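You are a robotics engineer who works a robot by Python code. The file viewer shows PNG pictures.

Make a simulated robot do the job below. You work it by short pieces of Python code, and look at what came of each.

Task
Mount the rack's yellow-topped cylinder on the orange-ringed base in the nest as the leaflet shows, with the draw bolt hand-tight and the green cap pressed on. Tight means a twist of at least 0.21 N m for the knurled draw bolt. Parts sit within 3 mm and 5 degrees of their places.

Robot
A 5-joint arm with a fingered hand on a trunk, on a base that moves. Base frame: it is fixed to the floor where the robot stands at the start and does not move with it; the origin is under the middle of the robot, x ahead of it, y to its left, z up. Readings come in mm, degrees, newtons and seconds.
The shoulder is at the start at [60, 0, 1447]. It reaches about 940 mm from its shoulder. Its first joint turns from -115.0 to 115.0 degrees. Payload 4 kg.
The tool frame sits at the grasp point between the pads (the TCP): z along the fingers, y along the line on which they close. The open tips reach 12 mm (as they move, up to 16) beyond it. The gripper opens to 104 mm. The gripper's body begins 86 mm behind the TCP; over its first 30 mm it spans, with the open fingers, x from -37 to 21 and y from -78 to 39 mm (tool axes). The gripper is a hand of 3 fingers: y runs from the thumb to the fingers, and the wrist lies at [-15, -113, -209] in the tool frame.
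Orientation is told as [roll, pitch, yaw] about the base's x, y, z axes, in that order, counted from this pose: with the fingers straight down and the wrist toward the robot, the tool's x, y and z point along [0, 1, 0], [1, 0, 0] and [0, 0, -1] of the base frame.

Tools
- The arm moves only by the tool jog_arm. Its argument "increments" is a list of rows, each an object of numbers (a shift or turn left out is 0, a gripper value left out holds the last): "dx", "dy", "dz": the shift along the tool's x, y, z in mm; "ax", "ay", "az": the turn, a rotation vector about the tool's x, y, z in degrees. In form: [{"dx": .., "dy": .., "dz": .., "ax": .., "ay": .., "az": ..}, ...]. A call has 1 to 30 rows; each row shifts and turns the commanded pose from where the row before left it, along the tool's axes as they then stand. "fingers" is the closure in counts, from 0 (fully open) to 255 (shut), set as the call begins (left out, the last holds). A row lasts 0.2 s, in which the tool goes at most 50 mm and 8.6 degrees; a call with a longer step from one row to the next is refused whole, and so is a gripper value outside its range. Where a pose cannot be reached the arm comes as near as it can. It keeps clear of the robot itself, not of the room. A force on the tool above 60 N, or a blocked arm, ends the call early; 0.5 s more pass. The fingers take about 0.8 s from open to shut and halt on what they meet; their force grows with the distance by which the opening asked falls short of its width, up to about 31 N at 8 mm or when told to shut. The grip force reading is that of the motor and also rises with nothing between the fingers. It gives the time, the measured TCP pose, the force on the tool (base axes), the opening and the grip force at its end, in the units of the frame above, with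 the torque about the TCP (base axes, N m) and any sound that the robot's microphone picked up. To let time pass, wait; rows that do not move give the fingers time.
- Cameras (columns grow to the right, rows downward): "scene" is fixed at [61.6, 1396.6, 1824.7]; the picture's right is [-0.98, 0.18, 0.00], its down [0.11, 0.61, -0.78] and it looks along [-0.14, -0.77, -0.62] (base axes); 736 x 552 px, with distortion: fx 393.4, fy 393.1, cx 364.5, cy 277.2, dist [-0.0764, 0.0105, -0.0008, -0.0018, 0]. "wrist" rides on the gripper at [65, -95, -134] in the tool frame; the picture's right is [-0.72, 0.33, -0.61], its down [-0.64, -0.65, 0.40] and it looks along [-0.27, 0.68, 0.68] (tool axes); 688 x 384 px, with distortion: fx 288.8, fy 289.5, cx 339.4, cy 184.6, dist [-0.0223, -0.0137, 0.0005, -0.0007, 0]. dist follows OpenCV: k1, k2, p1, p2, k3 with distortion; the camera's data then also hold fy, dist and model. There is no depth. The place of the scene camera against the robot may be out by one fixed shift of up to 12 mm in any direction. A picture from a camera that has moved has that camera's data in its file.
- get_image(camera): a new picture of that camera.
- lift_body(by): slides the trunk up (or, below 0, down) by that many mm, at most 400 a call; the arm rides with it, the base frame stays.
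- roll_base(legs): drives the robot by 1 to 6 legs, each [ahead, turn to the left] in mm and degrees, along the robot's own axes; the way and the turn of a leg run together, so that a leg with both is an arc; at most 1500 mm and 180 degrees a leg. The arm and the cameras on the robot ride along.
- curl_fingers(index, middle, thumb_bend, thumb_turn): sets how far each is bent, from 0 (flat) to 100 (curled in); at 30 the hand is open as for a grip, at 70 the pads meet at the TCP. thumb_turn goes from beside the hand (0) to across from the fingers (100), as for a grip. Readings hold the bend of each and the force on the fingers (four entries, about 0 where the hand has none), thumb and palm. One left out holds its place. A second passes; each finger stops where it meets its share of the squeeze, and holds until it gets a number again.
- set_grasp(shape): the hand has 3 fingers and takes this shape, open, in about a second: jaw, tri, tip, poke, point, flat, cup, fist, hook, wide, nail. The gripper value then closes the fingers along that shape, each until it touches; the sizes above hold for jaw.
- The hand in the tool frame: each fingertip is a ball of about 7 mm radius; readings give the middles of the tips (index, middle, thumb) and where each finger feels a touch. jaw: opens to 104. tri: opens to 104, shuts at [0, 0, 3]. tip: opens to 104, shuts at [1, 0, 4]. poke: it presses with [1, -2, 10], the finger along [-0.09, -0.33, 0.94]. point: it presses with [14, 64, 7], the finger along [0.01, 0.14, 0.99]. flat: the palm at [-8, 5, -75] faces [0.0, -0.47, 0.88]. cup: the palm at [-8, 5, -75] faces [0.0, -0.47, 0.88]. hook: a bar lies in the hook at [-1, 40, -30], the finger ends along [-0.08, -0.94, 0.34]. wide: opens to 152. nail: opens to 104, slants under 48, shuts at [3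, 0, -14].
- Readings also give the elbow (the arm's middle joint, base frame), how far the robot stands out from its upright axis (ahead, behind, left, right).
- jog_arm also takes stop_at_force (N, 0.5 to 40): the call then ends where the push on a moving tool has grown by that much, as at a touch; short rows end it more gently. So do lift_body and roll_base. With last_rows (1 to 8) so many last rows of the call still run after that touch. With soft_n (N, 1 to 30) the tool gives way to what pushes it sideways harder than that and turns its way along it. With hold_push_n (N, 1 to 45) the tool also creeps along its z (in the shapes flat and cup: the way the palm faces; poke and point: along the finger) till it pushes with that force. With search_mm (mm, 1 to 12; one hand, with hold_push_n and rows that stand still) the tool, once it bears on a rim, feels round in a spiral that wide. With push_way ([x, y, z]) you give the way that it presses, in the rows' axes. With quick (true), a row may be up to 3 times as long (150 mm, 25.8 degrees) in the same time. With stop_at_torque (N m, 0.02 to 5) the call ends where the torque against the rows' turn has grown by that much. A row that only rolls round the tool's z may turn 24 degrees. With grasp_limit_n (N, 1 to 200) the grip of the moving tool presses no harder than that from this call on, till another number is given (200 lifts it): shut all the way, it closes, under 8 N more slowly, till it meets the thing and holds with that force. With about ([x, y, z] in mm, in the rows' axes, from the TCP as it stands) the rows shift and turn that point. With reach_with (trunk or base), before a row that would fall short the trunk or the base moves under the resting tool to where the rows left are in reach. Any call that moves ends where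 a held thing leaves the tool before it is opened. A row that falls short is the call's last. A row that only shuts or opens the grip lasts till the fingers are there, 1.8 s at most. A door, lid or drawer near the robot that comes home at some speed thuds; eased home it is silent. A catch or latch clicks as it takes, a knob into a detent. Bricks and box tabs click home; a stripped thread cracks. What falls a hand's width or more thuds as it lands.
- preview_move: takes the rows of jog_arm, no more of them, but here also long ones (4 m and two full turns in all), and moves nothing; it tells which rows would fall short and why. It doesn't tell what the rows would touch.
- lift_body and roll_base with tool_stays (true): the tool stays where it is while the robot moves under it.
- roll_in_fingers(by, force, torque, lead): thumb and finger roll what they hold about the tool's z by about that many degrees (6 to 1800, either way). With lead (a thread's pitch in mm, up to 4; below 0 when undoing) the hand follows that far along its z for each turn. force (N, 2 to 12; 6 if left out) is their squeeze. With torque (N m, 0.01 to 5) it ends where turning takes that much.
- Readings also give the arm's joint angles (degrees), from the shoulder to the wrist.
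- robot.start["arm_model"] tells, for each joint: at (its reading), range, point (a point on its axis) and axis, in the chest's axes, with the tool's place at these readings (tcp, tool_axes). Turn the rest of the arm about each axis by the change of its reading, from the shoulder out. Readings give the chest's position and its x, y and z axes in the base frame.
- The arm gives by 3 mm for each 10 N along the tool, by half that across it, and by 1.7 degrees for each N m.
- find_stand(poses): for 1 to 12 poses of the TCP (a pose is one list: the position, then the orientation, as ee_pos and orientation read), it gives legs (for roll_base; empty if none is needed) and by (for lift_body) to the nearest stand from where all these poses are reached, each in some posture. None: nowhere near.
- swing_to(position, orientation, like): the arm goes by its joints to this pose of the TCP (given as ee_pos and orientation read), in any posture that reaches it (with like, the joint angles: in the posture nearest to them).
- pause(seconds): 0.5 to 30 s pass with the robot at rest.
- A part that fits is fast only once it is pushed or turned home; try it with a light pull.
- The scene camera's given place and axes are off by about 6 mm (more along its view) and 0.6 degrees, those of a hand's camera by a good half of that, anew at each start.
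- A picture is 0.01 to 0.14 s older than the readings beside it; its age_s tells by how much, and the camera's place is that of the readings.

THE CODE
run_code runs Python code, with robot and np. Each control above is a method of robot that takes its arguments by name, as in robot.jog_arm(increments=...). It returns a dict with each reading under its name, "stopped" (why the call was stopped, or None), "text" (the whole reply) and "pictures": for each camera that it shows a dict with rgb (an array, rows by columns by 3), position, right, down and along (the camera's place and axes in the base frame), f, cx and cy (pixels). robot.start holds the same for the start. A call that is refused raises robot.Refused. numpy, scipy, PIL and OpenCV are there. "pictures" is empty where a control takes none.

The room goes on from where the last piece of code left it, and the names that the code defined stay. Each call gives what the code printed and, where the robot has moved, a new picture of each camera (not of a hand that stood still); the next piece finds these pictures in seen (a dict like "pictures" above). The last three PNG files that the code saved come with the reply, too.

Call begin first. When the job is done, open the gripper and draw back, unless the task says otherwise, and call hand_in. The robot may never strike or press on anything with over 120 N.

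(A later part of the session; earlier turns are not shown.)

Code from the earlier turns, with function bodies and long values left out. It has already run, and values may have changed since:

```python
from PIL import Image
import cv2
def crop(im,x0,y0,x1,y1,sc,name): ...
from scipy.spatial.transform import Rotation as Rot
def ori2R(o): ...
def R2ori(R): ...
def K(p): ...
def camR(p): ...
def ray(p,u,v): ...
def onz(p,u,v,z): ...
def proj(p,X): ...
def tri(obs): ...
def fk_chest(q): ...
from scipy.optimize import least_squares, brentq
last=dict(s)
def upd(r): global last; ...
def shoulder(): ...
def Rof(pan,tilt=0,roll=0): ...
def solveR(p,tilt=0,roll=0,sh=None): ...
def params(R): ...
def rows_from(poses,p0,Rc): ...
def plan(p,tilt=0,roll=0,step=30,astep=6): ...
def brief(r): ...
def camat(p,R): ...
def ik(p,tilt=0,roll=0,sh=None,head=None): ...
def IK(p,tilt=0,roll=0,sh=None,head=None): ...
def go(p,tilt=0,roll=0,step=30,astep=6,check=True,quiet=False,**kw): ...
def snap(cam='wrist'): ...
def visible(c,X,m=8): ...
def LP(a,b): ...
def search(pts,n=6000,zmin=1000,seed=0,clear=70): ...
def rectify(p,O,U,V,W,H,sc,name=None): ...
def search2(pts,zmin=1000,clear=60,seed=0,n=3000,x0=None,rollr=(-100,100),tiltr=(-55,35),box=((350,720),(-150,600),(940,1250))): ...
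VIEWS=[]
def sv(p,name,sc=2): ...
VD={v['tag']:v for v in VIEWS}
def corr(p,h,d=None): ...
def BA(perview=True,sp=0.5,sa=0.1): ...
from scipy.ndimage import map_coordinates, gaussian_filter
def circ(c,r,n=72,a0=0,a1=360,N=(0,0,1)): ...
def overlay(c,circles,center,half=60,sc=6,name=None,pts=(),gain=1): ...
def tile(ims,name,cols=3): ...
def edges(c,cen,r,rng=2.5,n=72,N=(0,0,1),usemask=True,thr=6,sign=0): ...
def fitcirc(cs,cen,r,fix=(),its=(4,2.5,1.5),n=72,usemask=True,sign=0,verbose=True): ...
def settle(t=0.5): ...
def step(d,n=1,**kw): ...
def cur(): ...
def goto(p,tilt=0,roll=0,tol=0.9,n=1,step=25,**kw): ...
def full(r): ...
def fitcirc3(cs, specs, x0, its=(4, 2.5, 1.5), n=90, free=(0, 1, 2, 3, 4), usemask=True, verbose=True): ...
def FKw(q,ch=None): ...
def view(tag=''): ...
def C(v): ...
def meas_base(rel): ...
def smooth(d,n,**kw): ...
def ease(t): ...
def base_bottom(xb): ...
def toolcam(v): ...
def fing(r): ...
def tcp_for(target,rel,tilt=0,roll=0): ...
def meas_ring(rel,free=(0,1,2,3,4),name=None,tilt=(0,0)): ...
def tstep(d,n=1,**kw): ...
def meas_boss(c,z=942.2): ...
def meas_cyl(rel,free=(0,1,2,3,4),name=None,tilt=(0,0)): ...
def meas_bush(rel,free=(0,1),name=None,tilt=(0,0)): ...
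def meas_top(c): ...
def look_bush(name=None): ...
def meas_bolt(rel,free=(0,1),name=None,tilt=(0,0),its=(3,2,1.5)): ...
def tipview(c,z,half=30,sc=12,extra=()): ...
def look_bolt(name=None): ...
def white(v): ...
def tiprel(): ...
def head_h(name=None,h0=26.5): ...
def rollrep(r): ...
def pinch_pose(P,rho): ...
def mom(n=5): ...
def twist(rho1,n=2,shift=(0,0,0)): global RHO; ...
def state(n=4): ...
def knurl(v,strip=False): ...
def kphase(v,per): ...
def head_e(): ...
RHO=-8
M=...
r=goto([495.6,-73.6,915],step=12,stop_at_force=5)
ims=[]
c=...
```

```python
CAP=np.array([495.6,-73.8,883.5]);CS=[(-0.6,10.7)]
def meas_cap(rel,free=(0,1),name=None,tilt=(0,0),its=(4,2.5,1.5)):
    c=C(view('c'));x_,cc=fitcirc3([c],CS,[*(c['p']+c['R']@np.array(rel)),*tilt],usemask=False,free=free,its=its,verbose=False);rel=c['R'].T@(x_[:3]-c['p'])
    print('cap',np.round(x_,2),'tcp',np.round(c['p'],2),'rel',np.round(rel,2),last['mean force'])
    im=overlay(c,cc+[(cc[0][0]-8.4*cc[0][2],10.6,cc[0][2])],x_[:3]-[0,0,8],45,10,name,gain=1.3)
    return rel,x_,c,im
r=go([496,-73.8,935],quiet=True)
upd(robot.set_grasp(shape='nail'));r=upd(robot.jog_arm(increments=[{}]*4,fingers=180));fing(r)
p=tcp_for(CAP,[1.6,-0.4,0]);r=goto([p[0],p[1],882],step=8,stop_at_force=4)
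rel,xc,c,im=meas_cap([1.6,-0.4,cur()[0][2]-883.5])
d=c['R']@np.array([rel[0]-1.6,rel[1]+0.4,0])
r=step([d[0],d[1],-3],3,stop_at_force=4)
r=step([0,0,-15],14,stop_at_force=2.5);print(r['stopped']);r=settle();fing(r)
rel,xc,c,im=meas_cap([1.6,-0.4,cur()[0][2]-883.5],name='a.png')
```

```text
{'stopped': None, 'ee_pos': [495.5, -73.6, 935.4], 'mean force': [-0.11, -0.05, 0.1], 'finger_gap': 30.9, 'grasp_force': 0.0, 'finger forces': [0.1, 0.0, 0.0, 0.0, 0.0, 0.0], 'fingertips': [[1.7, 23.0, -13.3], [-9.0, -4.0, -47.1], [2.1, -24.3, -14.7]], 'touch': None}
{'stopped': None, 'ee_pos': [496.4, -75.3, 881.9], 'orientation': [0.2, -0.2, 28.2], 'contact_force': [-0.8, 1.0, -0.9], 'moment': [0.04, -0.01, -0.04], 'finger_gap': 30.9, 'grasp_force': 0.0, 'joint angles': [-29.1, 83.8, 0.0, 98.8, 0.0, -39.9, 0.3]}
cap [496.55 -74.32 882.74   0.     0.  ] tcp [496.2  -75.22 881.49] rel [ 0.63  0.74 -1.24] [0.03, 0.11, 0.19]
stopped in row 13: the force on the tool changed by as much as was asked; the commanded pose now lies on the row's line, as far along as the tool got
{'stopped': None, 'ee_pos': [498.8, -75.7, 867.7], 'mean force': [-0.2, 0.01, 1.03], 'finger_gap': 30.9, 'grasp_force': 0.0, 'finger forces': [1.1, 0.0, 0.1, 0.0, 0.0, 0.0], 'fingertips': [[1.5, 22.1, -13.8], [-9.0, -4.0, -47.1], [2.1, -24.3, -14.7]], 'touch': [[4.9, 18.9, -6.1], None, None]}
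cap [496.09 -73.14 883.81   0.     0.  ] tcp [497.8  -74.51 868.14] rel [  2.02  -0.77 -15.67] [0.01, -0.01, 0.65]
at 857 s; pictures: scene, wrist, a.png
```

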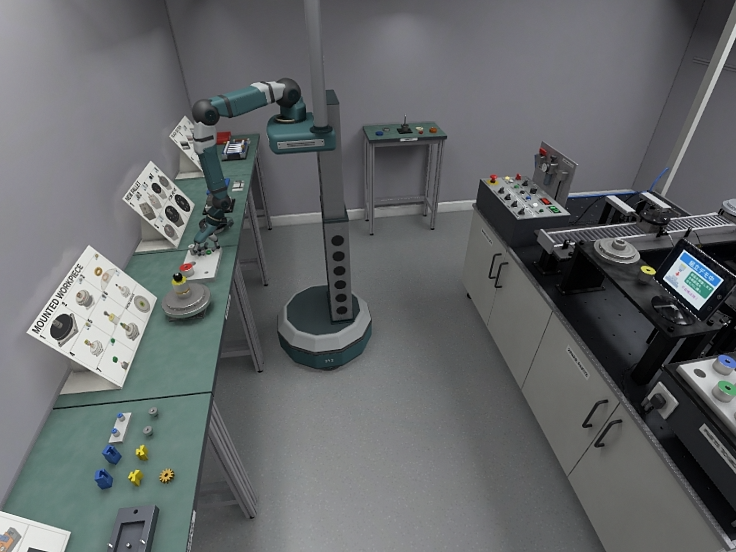

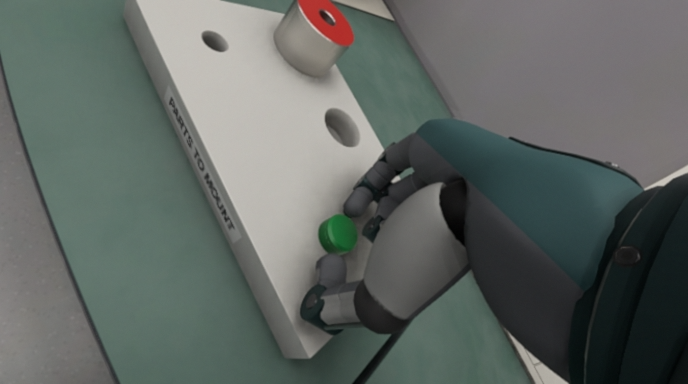

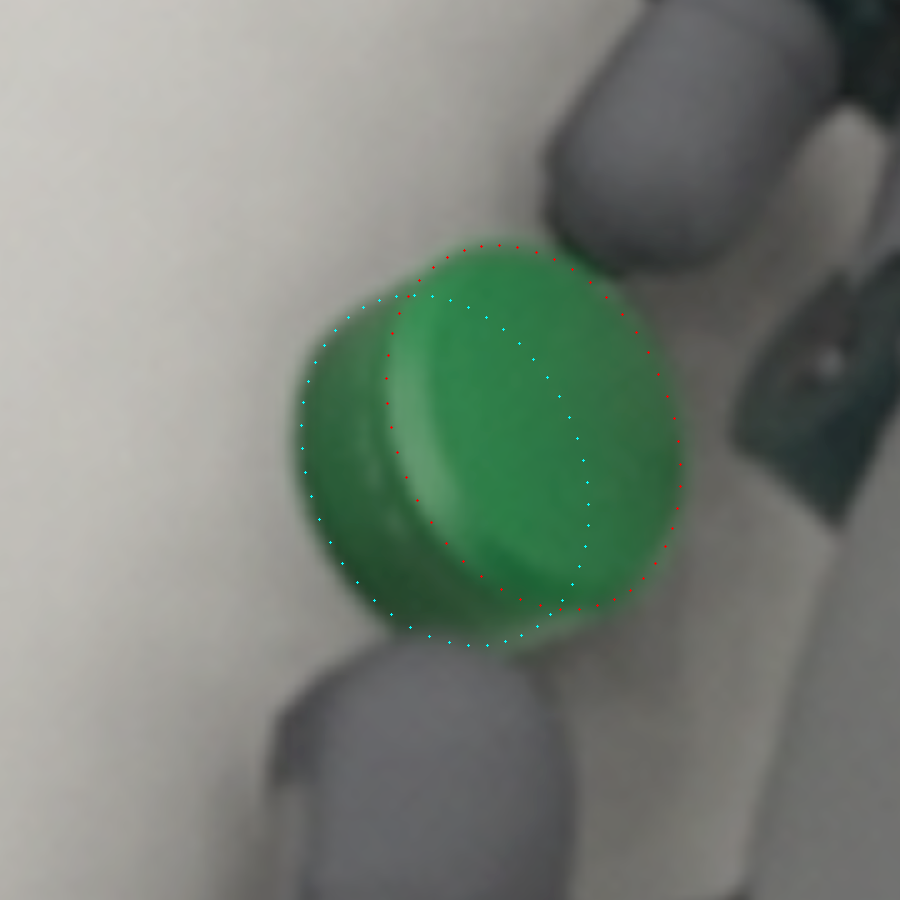

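```python
r=upd(robot.jog_arm(increments=[{}]*9,fingers=255,grasp_limit_n=5,hold_push_n=2));fing(r)
rel,xc,c,im1=meas_cap(rel)
for i in range(3):
    r=step([0,0,4],3,stop_at_force=5);r=settle();fing(r)
rel,xc,c,im2=meas_cap(rel);tile([im1,im2],'a.png',2)
```

```text
{'stopped': None, 'ee_pos': [498.3, -75.1, 867.0], 'mean force': [0.13, -0.43, 2.25], 'finger_gap': 16.8, 'grasp_force': 4.9, 'finger forces': [5.3, 0.0, 0.0, 0.0, 4.7, 0.0], 'fingertips': [[2.9, 14.1, -14.1], [-8.9, -3.3, -56.4], [2.5, -17.3, -16.1]], 'touch': [[3.6, 10.6, -12.5], None, [4.0, -12.3, -13.7]]}
cap [495.74 -71.72 883.15   0.     0.  ] tcp [497.95 -75.33 867.48] rel [  4.2   -0.22 -15.67] [0.09, 0.24, 1.14]
{'stopped': None, 'ee_pos': [498.1, -76.7, 870.3], 'mean force': [0.25, -0.08, -0.16], 'finger_gap': 16.7, 'grasp_force': 4.9, 'finger forces': [4.6, 0.1, 0.0, 0.0, 4.4, 0.0], 'fingertips': [[2.9, 14.1, -14.1], [-8.9, -3.3, -56.4], [2.5, -17.3, -16.1]], 'touch': [[3.8, 10.2, -13.7], None, [3.8, -12.3, -13.7]]}
{'stopped': None, 'ee_pos': [498.9, -75.5, 874.2], 'mean force': [-0.12, 0.13, -0.25], 'finger_gap': 16.7, 'grasp_force': 5.0, 'finger forces': [4.6, 0.1, 0.0, 0.0, 4.3, 0.0], 'fingertips': [[2.9, 14.1, -14.1], [-8.9, -3.3, -56.4], [2.5, -17.3, -16.1]], 'touch': [[3.6, 9.8, -13.9], None, [3.9, -13.0, -14.5]]}
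{'stopped': None, 'ee_pos': [498.4, -75.0, 878.9], 'mean force': [0.15, 0.04, -0.16], 'finger_gap': 16.7, 'grasp_force': 4.7, 'finger forces': [4.4, 0.2, 0.0, 0.0, 4.4, 0.0], 'fingertips': [[2.9, 14.1, -14.1], [-8.9, -3.3, -56.4], [2.5, -17.3, -16.1]], 'touch': [[4.2, 9.6, -14.2], None, [3.9, -12.4, -14.4]]}
cap [496.07 -72.17 894.01   0.     0.  ] tcp [498.17 -75.75 878.34] rel [  4.12  -0.13 -15.67] [0.18, -0.26, 0.36]
at 866 s; pictures: scene, wrist, a.png
```

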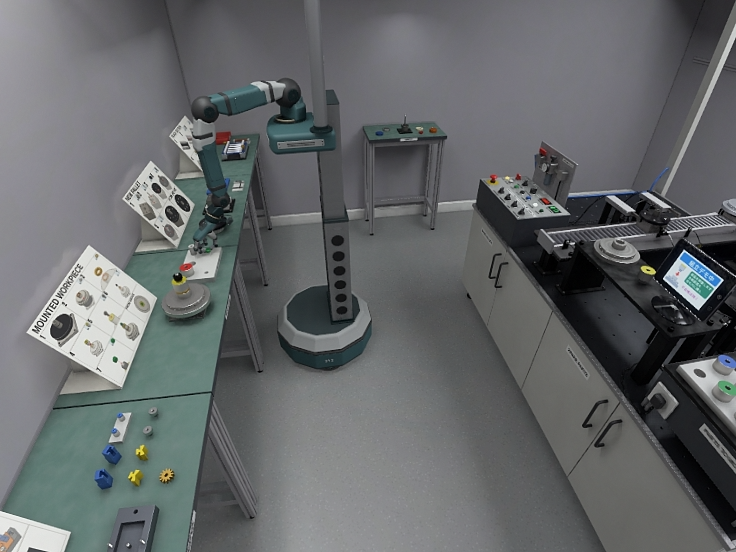

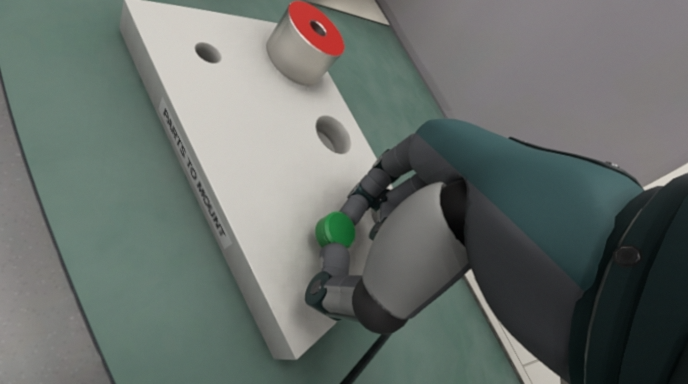

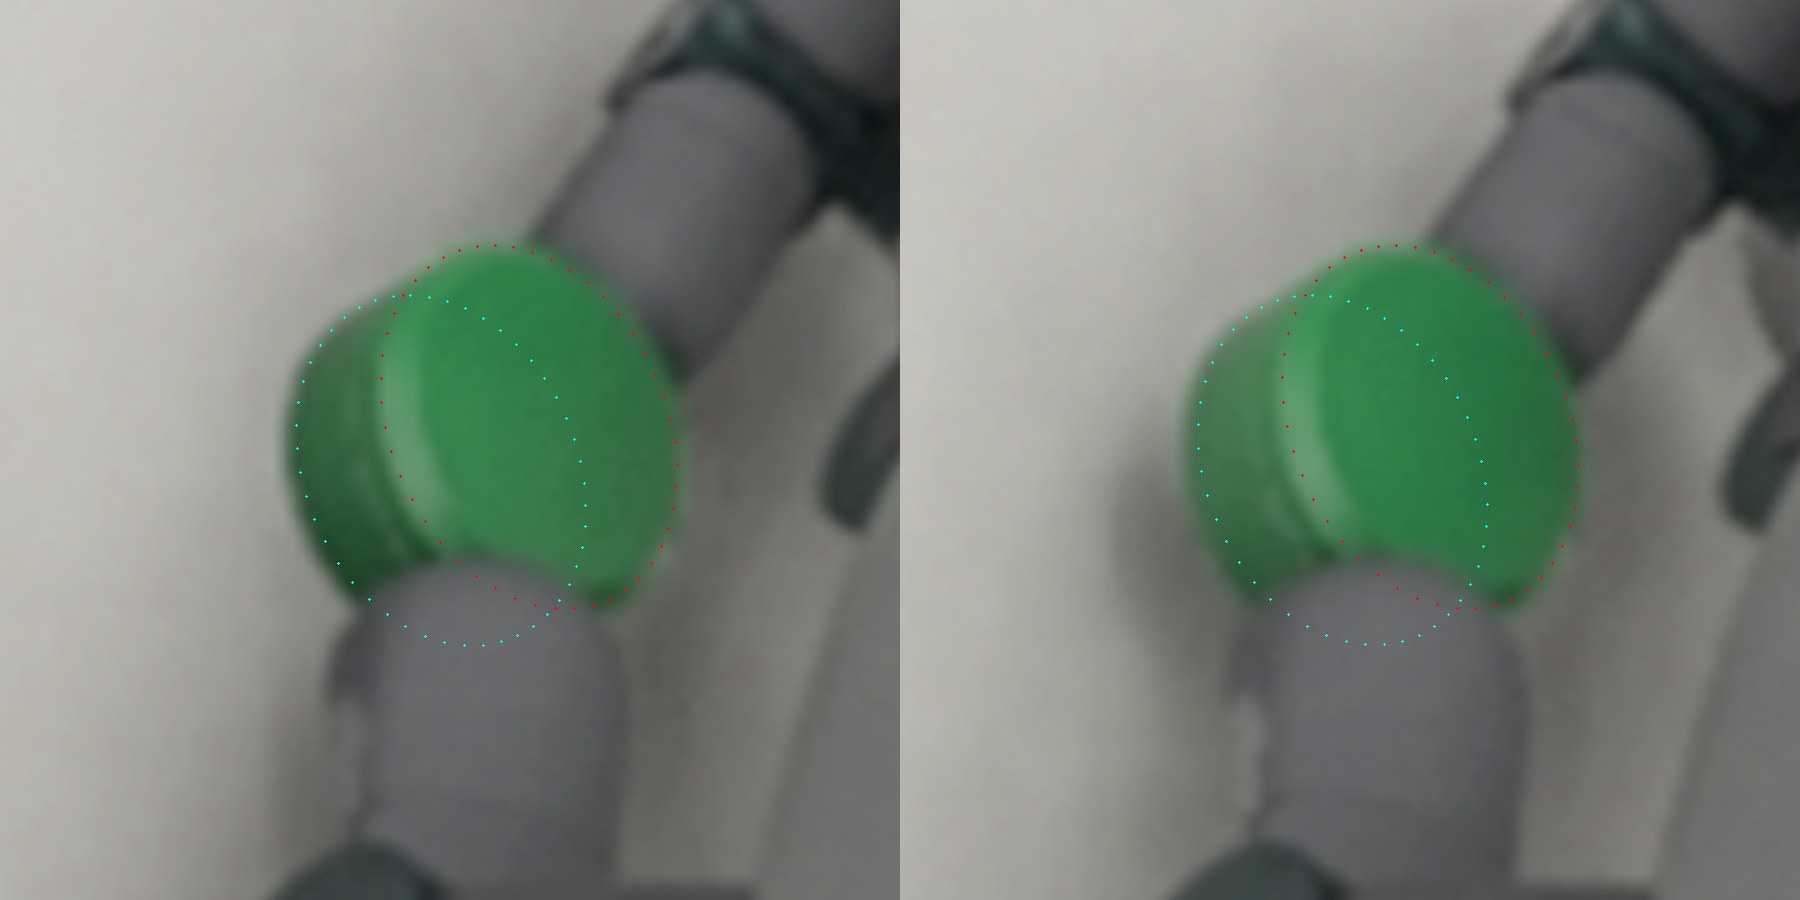

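```python
r=smooth([0,0,1045-cur()[0][2]],20);rel,xc,c,im=meas_cap(rel);fing(last)
p=tcp_for([528.2,253.3,0],[4.3,-0.8,0]);d=np.r_[p[:2]-cur()[0][:2],0]
r=smooth(d,28);r=smooth([0,0,1026-cur()[0][2]],8,stop_at_force=3)
def look_cap(name=None):
    rel_,xc,c,im=meas_cap(rel)
    y_,cc=fitcirc3([c],[(-22.4,24.5),(0,14.3)],[528.2,253.3,1008.1],free=(0,1),verbose=False);s_=y_[:3]+[0,0,6.3];sr=c['R'].T@(s_-c['p'])
    print('   stud',np.round(s_,2),'rel',np.round(sr,2),'cap top above head',round(xc[2]-1008.1,2),last.get('touch'))
    im=overlay(c,cc+[(s_,6.0),(xc[:3]-[0,0,.6],10.7),(xc[:3]-[0,0,9],10.6)],s_,50,9,name,gain=1.4);return sr,rel_,c,im
sr,rl,c,im=look_cap('a.png')
```

```text
cap [ 496.36  -71.98 1060.23    0.      0.  ] tcp [ 498.11  -75.95 1044.56] rel [  4.32   0.37 -15.67] [-0.01, 0.05, -0.41]
{'stopped': None, 'ee_pos': [499.2, -76.2, 1044.6], 'mean force': [-0.01, 0.05, -0.41], 'finger_gap': 16.0, 'grasp_force': 4.9, 'finger forces': [4.8, 0.1, 0.0, 0.0, 4.7, 0.1], 'fingertips': [[2.9, 14.1, -14.1], [-9.2, -2.9, -56.8], [2.9, -17.5, -15.9]], 'touch': [[4.0, 9.3, -12.8], None, [4.2, -11.1, -15.4]]}
cap [ 529.37  254.3  1041.31    0.      0.  ] tcp [ 533.11  251.51 1025.63] rel [  4.69  -0.31 -15.67] [-0.12, 0.22, -0.19]
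   stud [ 528.11  252.94 1014.4 ] rel [ 4.74 -2.07 11.25] cap top above head 33.21 [[4.3, 10.2, -11.3], None, [3.6, -10.8, -13.9]]
at 879 s; pictures: scene, wrist, a.png
```

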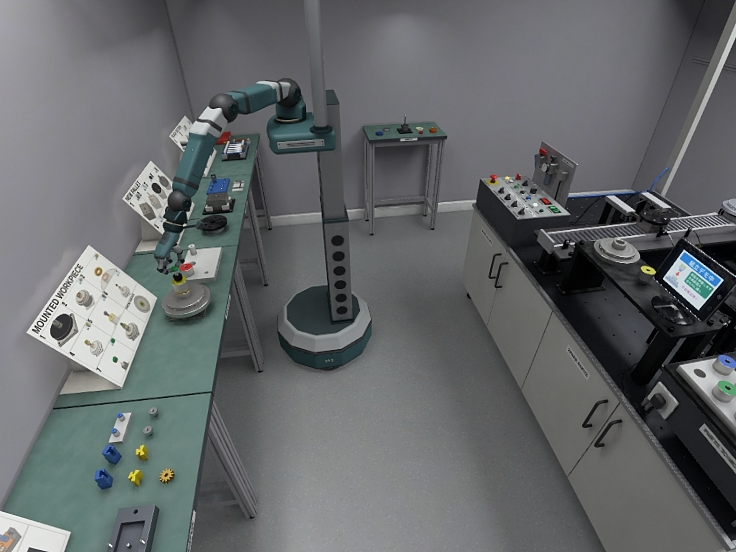

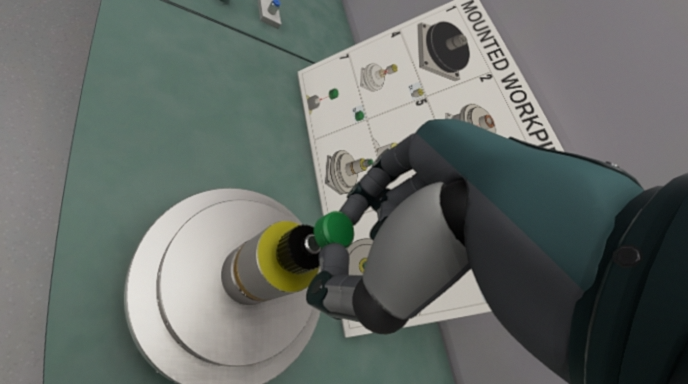

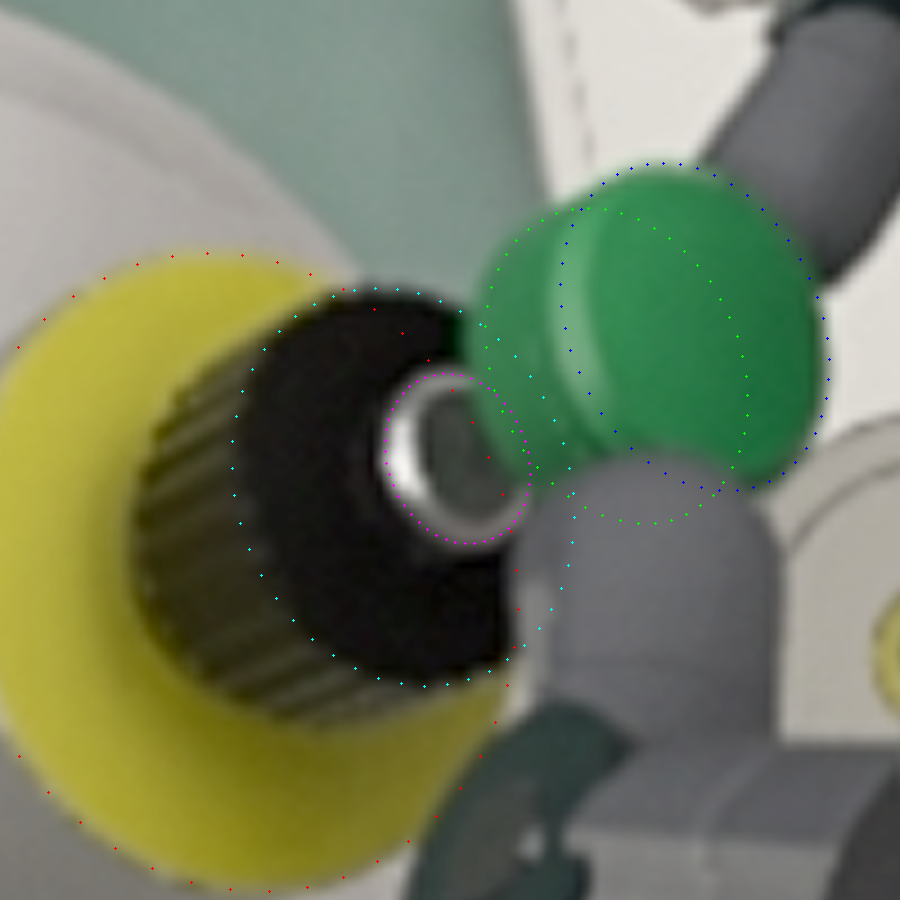

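```python
def green_contour(v,center,half=28,sc=6):
    x0,y0=int(center[0])-half,int(center[1])-half
    im=cv2.resize(v['rgb'][y0:y0+2*half,x0:x0+2*half].astype(np.float32),None,fx=sc,fy=sc,interpolation=cv2.INTER_CUBIC)
    g=(im[...,1]-im[...,0])/(im[...,1]+im[...,0]+10)
    m=(g>0.17).astype(np.uint8);n,lab,st,_=cv2.connectedComponentsWithStats(m);k=lab[half*sc,half*sc];m=(lab==k).astype(np.uint8)
    ct=max(cv2.findContours(m,cv2.RETR_EXTERNAL,cv2.CHAIN_APPROX_NONE)[0],key=len)[:,0][::4]
    return (ct+.5)/sc-.5+[x0,y0]
def cap_hull(c,cen,N,r,h):
    P=np.vstack([proj(c,circ(cen,r-0.8,60,N=N)),proj(c,circ(cen-0.8*N,r,60,N=N)),proj(c,circ(cen-h*N,r,60,N=N))])
    return cv2.convexHull(P.astype(np.float32))
def nrm(a,b): return Rot.from_rotvec(np.radians([a,b,0])).apply([0,0,1.])
def fit_cap(v,x0,free,lo=None):
    c=C(v);x=np.array(x0,float);uv=proj(c,x[:3]-[0,0,4])[0];ct=green_contour(v,uv)
    if lo is not None: ct=ct[~((ct[:,1]>uv[1]+lo)&(ct[:,0]>uv[0]-12)&(ct[:,0]<uv[0]+13))]
    def f(y):
        z=x.copy();z[free]=y;Hh=cap_hull(c,z[:3],nrm(z[3],z[4]),z[5],z[6]);return np.array([cv2.pointPolygonTest(Hh,(float(a),float(b)),True) for a,b in ct])
    rr=least_squares(f,x[free],loss='cauchy',f_scale=.3,diff_step=None,x_scale=1,jac=lambda y:np.array([(f(y+.05*e)-f(y-.05*e))/.1 for e in np.eye(len(y))]).T);x[free]=rr.x
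    return x,c,float(np.median(abs(rr.fun)))
cv_=[v for v in VIEWS if v['tag']=='c']
for v in (VD['cap1'],cv_[0],cv_[1]):
    x,c,m=fit_cap(v,[496,-73.6,883.8,0,0,10.8,9.5],[0,1,5,6],lo=10);print(np.round(x,2),m)
RC,HC=x[5],x[6]
def cap_pose(v,z=-15.8):
    c=C(v);t=c['p']+c['R']@np.array([4.3,-.4,z]);x,c,m=fit_cap(v,[*t,0,0,RC,HC],[0,1,3,4],lo=8)
    N=nrm(x[3],x[4]);top=c['R'].T@(x[:3]-c['p']);bot=c['R'].T@(x[:3]-HC*N-c['p']);print('top',np.round(top,2),'bottom',np.round(bot,2),'tilt',np.round(np.degrees(np.arctan((bot-top)[:2]/HC)),1),round(m,2));return top,bot
for v in cv_[1:]: top,bot=cap_pose(v)
```

```text
[496.25 -74.06 883.8    0.     0.    10.56   9.85] 0.0745257573378422
[496.18 -74.48 883.8    0.     0.    10.6    9.96] 0.11854777631344054
[497.21 -73.14 883.8    0.     0.    10.41  10.87] 0.18276595295637313
top [  1.4    0.03 -15.8 ] bottom [ 1.7   0.15 -4.93] tilt [1.6 0.6] 0.15
top [  4.34   0.06 -15.8 ] bottom [ 3.28  0.96 -5.02] tilt [-5.6  4.8] 0.15
top [  4.79  -0.68 -15.8 ] bottom [ 3.17  0.89 -5.16] tilt [-8.4  8.2] 0.17
top [  5.99  -0.35 -15.8 ] bottom [ 4.29  1.31 -5.19] tilt [-8.9  8.7] 0.27
top [  5.51  -1.89 -15.79] bottom [ 5.08  0.44 -5.18] tilt [-2.2 12.1] 0.44
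at 879 s; pictures: none, as the robot has not moved
```

```python
r=tstep([-0.3,-1.3,13],8,stop_at_force=2.5);print(r['stopped'])
sr,rl,c,im1=look_cap()
d=sr[:2]-(rl[:2]+[0.3,-0.3]);print(d)
if np.linalg.norm(d)>0.6:
    r=tstep([d[0],d[1],0],2);sr,rl,c,im1=look_cap();print(sr[:2]-(rl[:2]+[0.3,-0.3]))
Image.fromarray(im1).save('a.png')
```

```text
None
cap [ 528.94  253.1  1028.05    0.      0.  ] tcp [ 532.3   250.03 1012.37] rel [  4.58   0.15 -15.67] [-0.22, 0.11, -0.19]
   stud [ 527.78  252.5  1014.4 ] rel [ 5.06 -1.   -2.02] cap top above head 19.95 [[4.3, 9.5, -13.6], None, [4.6, -10.9, -12.3]]
[ 0.17768611 -0.85689657]
cap [ 528.24  252.82 1028.27    0.      0.  ] tcp [ 531.52  249.69 1012.59] rel [  4.55   0.25 -15.67] [0.19, 0.0, -0.08]
   stud [ 527.18  252.99 1014.4 ] rel [ 5.45 -0.25 -1.8 ] cap top above head 20.17 [[4.7, 9.9, -13.7], None, [4.5, -11.3, -12.6]]
[ 0.59572487 -0.19818193]
at 882 s; pictures: scene, wrist, a.png
```

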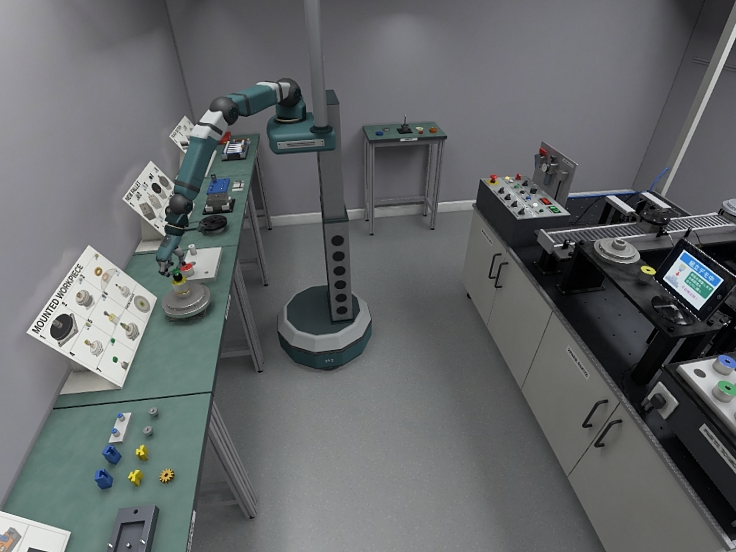

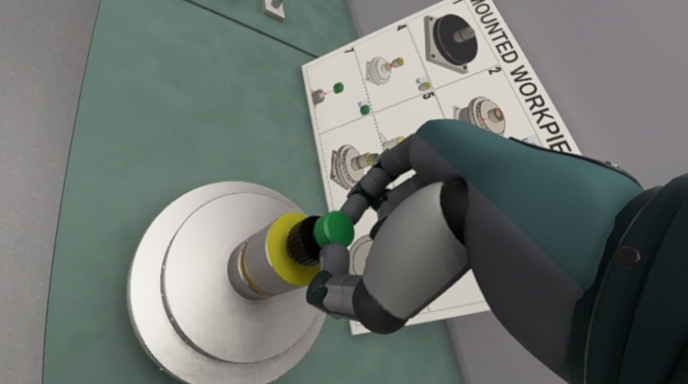

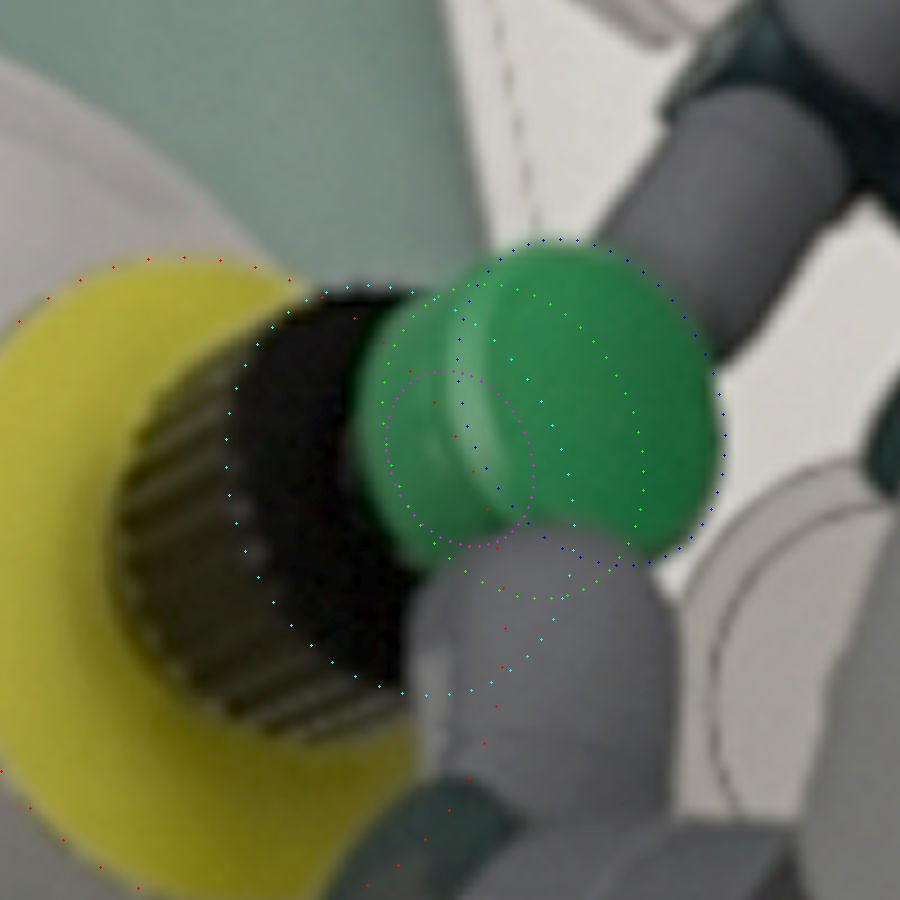

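```python
ims=[]
for i in range(8):
    r=step([0,0,-1.5],3,stop_at_force=2.5);print(r['stopped'],r['text'].split('chest axes')[-1].split('\n')[1:]);sr,rl,c,im1=look_cap();ims.append(im1)
    if r['stopped'] or last['mean force'][2]>1.5: break
fing(last);tile(ims[-2:],'a.png',2)
```

```text
None []
cap [ 527.8   253.65 1026.43    0.      0.  ] tcp [ 531.9   250.34 1010.75] rel [  5.3   -0.14 -15.67] [0.07, -0.06, 0.06]
   stud [ 528.19  253.01 1014.4 ] rel [ 4.56 -0.34 -3.64] cap top above head 18.33 [[3.9, 9.3, -12.6], None, [5.5, -11.0, -13.5]]
None []
cap [ 526.9   254.16 1025.08    0.      0.  ] tcp [ 531.   250.8 1009.4] rel [  5.33  -0.1  -15.67] [-0.34, 0.0, -0.01]
   stud [ 527.48  253.73 1014.4 ] rel [ 4.59 -0.01 -5.  ] cap top above head 16.98 [[3.3, 10.1, -13.0], None, [5.0, -10.8, -13.3]]
None []
cap [ 527.71  253.5  1023.71    0.      0.  ] tcp [ 531.24  250.16 1008.03] rel [  4.88   0.25 -15.67] [-0.32, -0.18, 0.24]
   stud [ 527.82  252.7  1014.4 ] rel [ 4.27 -0.26 -6.36] cap top above head 15.61 [[4.6, 9.7, -10.3], None, [4.5, -11.0, -13.7]]
None []
cap [ 528.52  253.95 1022.43    0.      0.  ] tcp [ 531.51  250.4  1006.75] rel [  4.6    0.76 -15.67] [1.05, 0.2, 1.31]
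   stud [ 528.33  253.27 1014.4 ] rel [ 4.29  0.14 -7.65] cap top above head 14.33 [[3.7, 10.1, -11.2], None, [5.4, -10.7, -14.0]]
None []
cap [ 529.43  254.22 1020.55    0.      0.  ] tcp [ 530.74  250.18 1004.87] rel [  3.62   2.2  -15.68] [1.77, 1.16, 1.77]
   stud [ 528.48  253.04 1014.4 ] rel [ 3.58  0.72 -9.52] cap top above head 12.45 [[4.2, 9.7, -15.0], None, [3.2, -10.9, -15.7]]
{'stopped': None, 'ee_pos': [531.1, 251.3, 1004.5], 'mean force': [1.77, 1.16, 1.77], 'finger_gap': 17.1, 'grasp_force': 4.7, 'finger forces': [6.1, 0.1, 0.0, 0.1, 3.6, 0.0], 'fingertips': [[2.5, 14.0, -15.3], [-9.2, -2.9, -56.8], [2.4, -16.8, -16.2]], 'touch': [[4.2, 9.7, -15.0], None, [3.2, -10.9, -15.7]]}
at 890 s; pictures: scene, wrist, a.png
```

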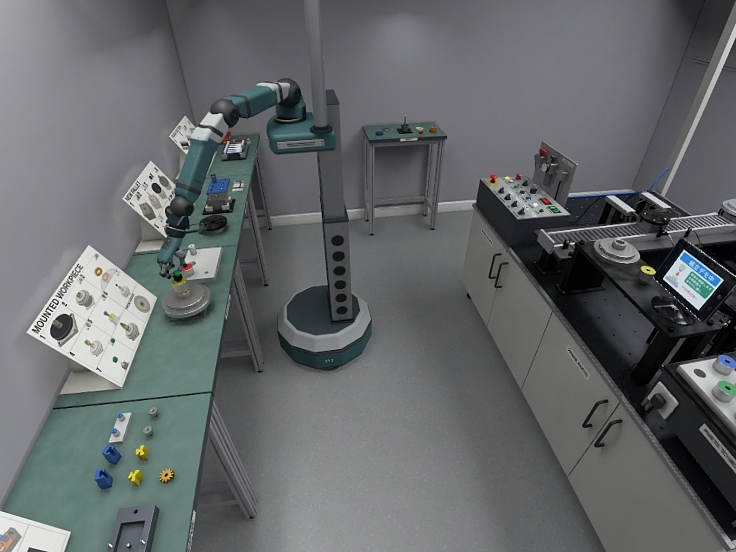

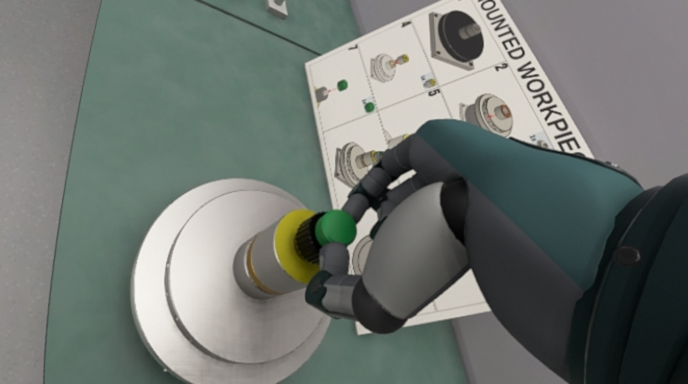

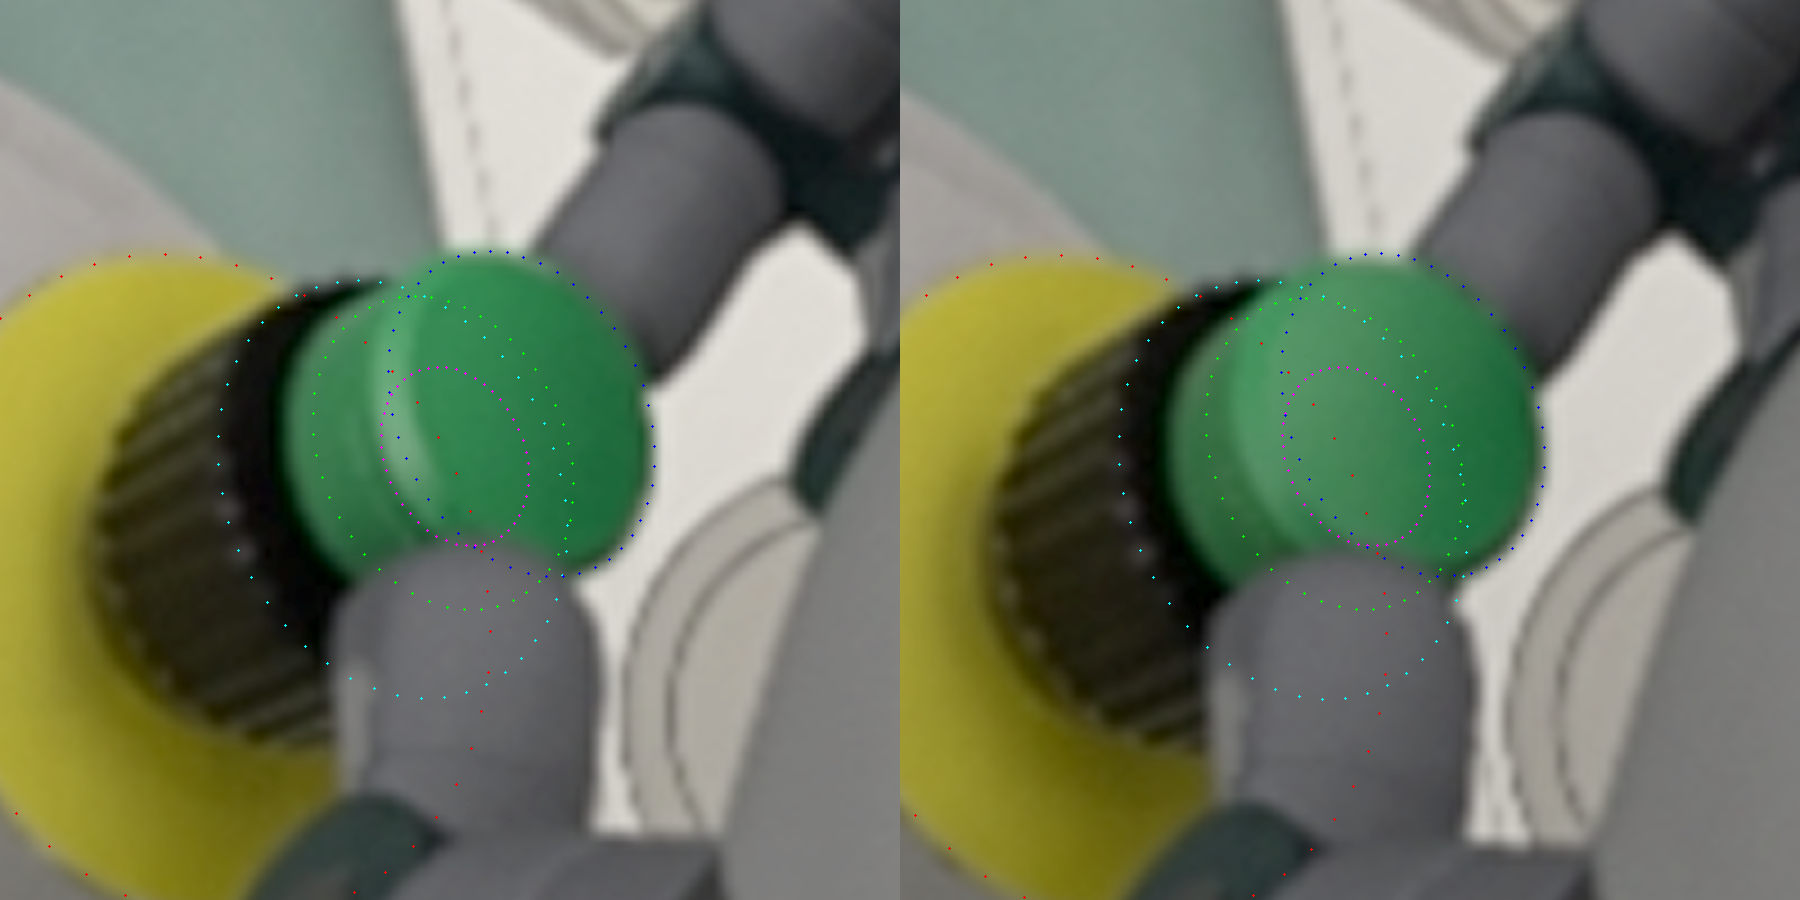

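```python
def rays_edge(v,cen,angs,r0,r1,score):
    out=[];im=v['rgb'].astype(float)
    for a in angs:
        d=np.array([np.cos(np.radians(a)),np.sin(np.radians(a))]);ss=np.arange(r0,r1,.25);P=cen+ss[:,None]*d
        pr=np.stack([map_coordinates(im[...,k],[P[:,1],P[:,0]],order=3) for k in range(3)],-1);g=score(pr);k=np.argmax(g[:-6]-g[6:]);out.append(cen+(ss[k+3])*d)
    return np.array(out)
def fit_cap2(v,x0,free,angs=np.r_[128:360:6,0:45:6]):
    c=C(v);x=np.array(x0,float);uv=proj(c,x[:3]-[0,0,4.5])[0]
    ct=rays_edge(v,uv,angs,11,28,lambda p:p[:,1]-0.5*(p[:,0]+p[:,2]))
    def f(y):
        z=x.copy();z[free]=y;Hh=cap_hull(c,z[:3],nrm(z[3],z[4]),z[5],z[6]);return np.array([cv2.pointPolygonTest(Hh,(float(a),float(b)),True) for a,b in ct])
    rr=least_squares(f,x[free],loss='cauchy',f_scale=.3,jac=lambda y:np.array([(f(y+.05*e)-f(y-.05*e))/.1 for e in np.eye(len(y))]).T);x[free]=rr.x
    return x,c,float(np.median(abs(rr.fun))),ct
cv_=[v for v in VIEWS if v['tag']=='c']
for v in (VD['cap1'],cv_[0],cv_[1]):
    x,c,m,ct=fit_cap2(v,[496,-73.6,883.8,0,0,10.8,9.5],[0,1,5,6]);print(np.round(x,2),m)
RC,HC=x[5],x[6]
def show_cap(v,x,c,ct):
    N=nrm(x[3],x[4]);o=[ray(c,*q) for q in ct]
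    return overlay(c,[(x[:3]-.8*N,RC,N),(x[:3]-HC*N,RC,N)],x[:3]-[0,0,5],32,9,gain=1.3,pts=[a+b*170 for a,b in o][::2])
ims=[]
for v in cv_[1:3]+cv_[-7:]:
    c=C(v);t=c['p']+c['R']@np.array([4.3,-.4,-15.8]);x,c,m,ct=fit_cap2(v,[*t,0,0,RC,HC],[0,1,3,4]);N=nrm(x[3],x[4]);top=c['R'].T@(x[:3]-c['p']);bot=c['R'].T@(x[:3]-HC*N-c['p'])
    print('top',np.round(top,2),'bottom',np.round(bot,2),'tilt',np.round(np.degrees(np.arctan((bot-top)[:2]/HC)),1),round(m,2));ims.append(show_cap(v,x,c,ct))
tile(ims,'a.png',3)
```

```text
[496.21 -73.98 883.8    0.     0.    10.57  10.33] 0.09352311140121636
[496.2  -74.38 883.8    0.     0.    10.6   10.25] 0.1345507503906303
[497.24 -73.15 883.8    0.     0.    10.42  11.11] 0.17421409759228737
top [  1.72   0.13 -15.8 ] bottom [ 1.47  0.06 -4.69] tilt [-1.3 -0.4] 0.15
top [  4.14   0.17 -15.8 ] bottom [ 3.61  0.72 -4.72] tilt [-2.7  2.8] 0.12
top [  5.51  -0.93 -15.8 ] bottom [ 4.78  0.96 -4.87] tilt [-3.7  9.7] 0.2
top [  5.32  -0.73 -15.8 ] bottom [ 4.93  0.93 -4.82] tilt [-2.   8.5] 0.24
top [  6.11  -1.14 -15.79] bottom [ 5.44  0.88 -4.89] tilt [-3.5 10.3] 0.2
top [  6.33  -1.29 -15.79] bottom [ 5.6   0.99 -4.94] tilt [-3.8 11.6] 0.22
top [  6.04  -1.03 -15.79] bottom [ 5.22  1.22 -4.95] tilt [-4.2 11.5] 0.24
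top [  6.08  -0.77 -15.8 ] bottom [ 5.13  1.55 -4.97] tilt [-4.9 11.8] 0.27
top [  5.02  -0.04 -15.8 ] bottom [ 4.15  3.28 -5.23] tilt [-4.5 16.7] 0.31
at 890 s; pictures: a.png
```

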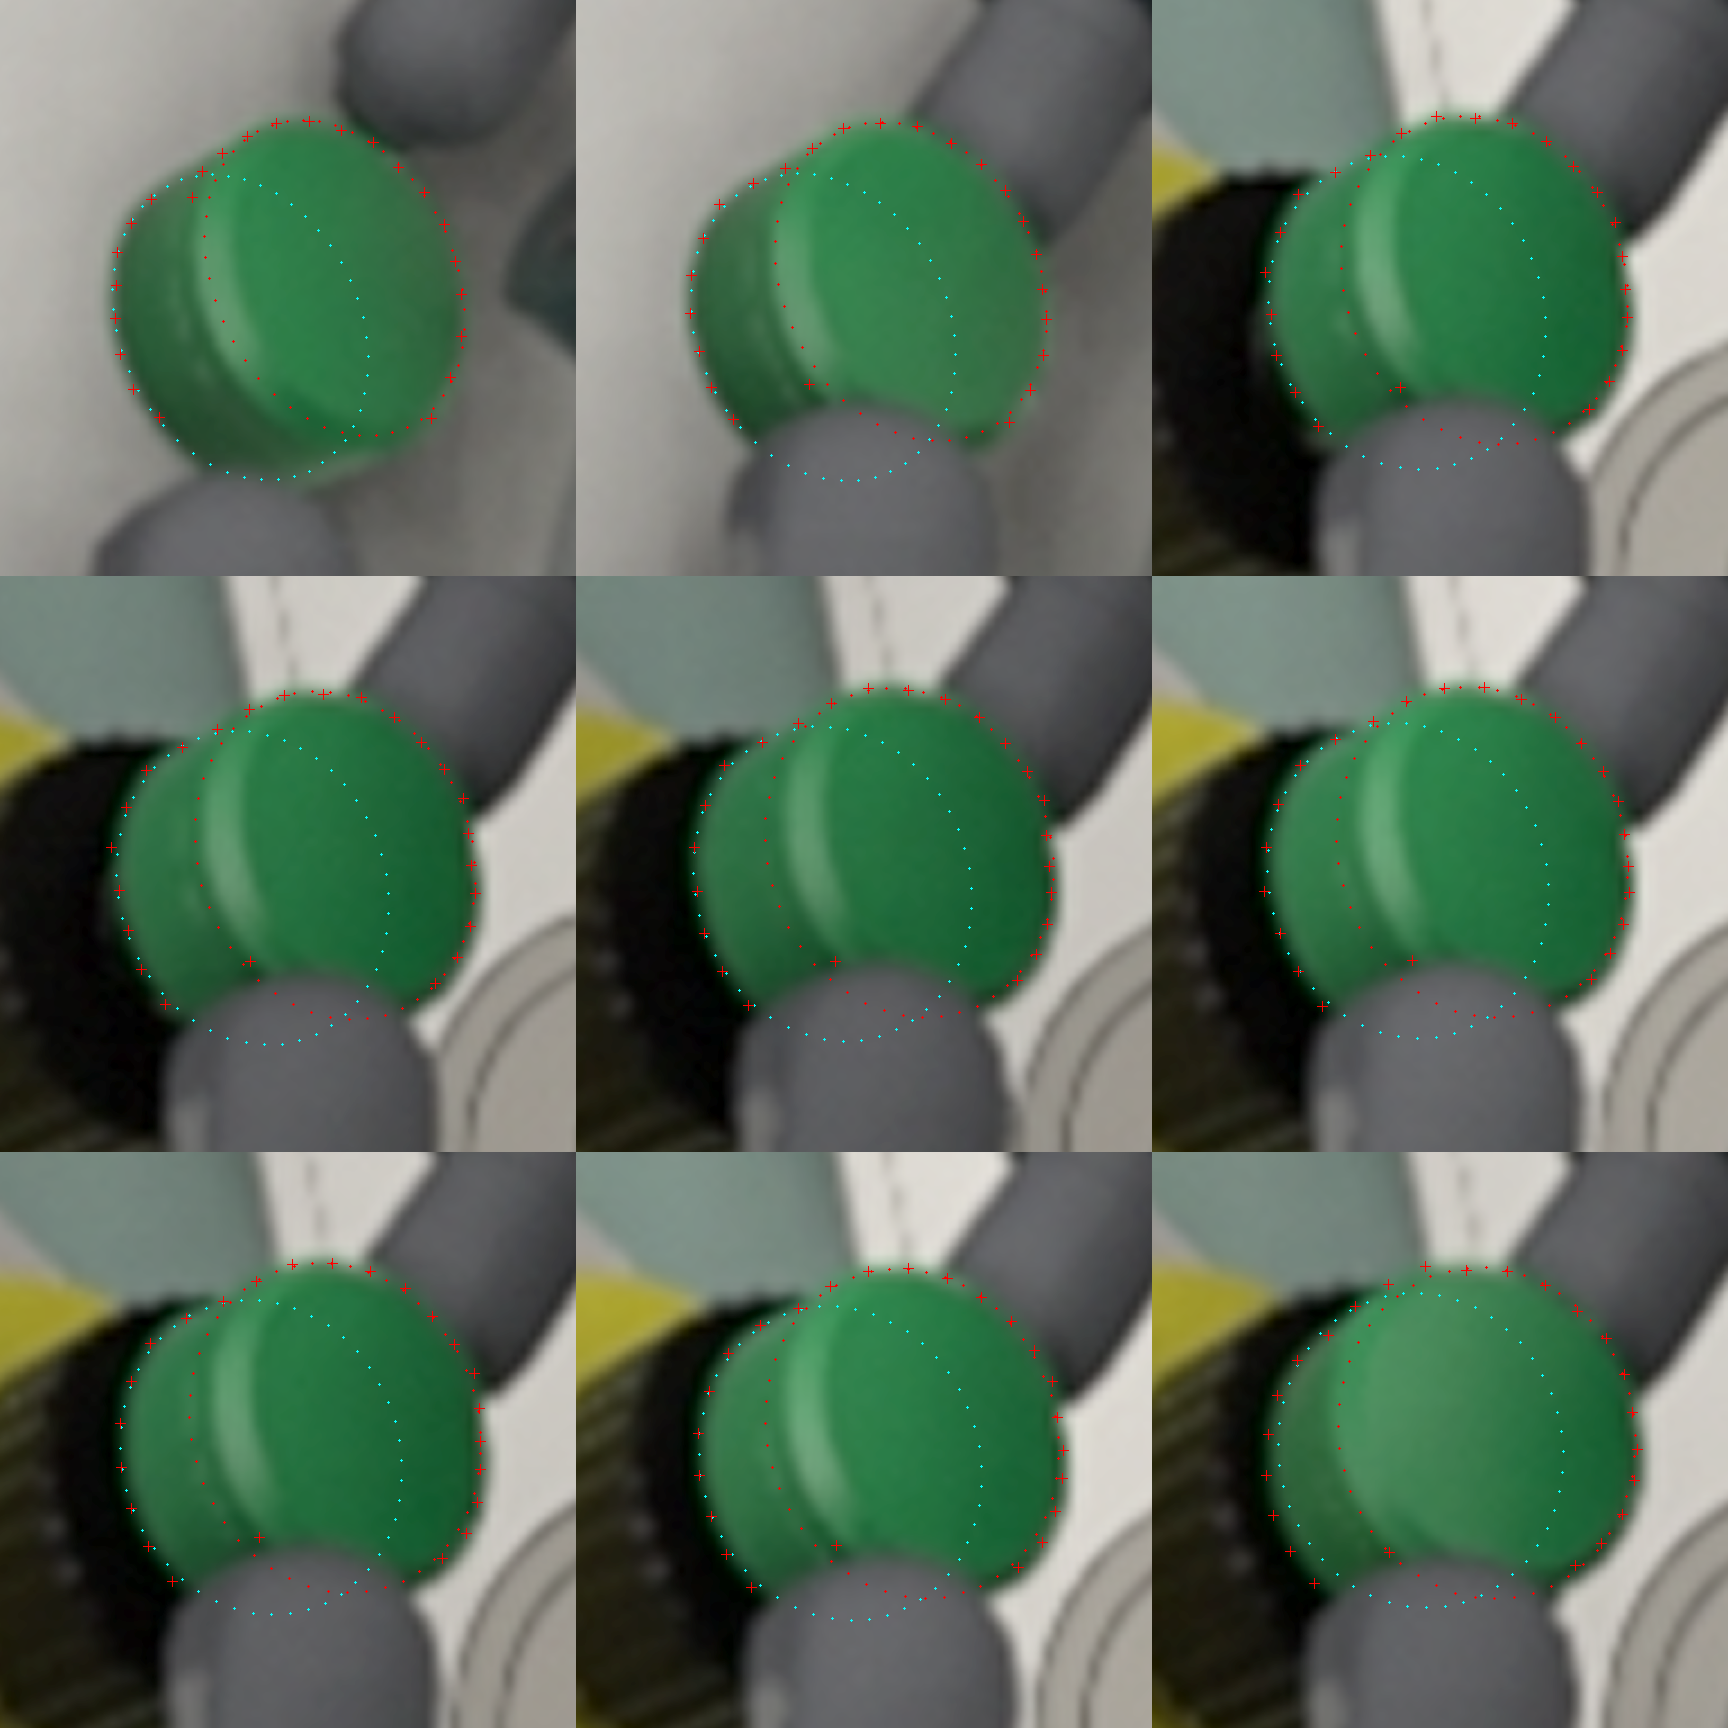

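```python
ims=[]
for i in range(2):
    r=tstep([-0.4,0.9,0],2);sr,rl,c,im1=look_cap();ims.append(im1);print('Ftool',np.round(c['R'].T@mom(3)[1],2),last['finger forces'],last['finger_gap'])
tile(ims,'a.png',2)
```

```text
cap [ 530.28  254.28 1020.46    0.      0.  ] tcp [ 532.38  250.48 1004.79] rel [  4.07   1.52 -15.68] [-0.64, -0.56, 0.78]
   stud [ 528.53  253.06 1014.4 ] rel [ 4.63 -0.52 -9.6 ] cap top above head 12.36 [[3.4, 10.1, -14.8], None, [3.5, -11.1, -15.0]]
Ftool [-0.12  0.04 -0.02] [4.1, 0.0, 0.0, 0.0, 3.9, 0.1] 16.2
cap [ 530.21  253.89 1019.97    0.      0.  ] tcp [ 533.13  250.77 1004.29] rel [  4.27   0.48 -15.67] [-0.79, -0.18, 0.0]
   stud [ 528.39  252.94 1014.4 ] rel [  5.06  -1.4  -10.09] cap top above head 11.87 [[2.9, 8.7, -13.7], None, [3.8, -11.4, -15.5]]
Ftool [ 0.28 -0.59  0.08] [4.0, 0.1, 0.0, 0.0, 4.5, 0.0] 16.1
at 895 s; pictures: scene, wrist, a.png
```

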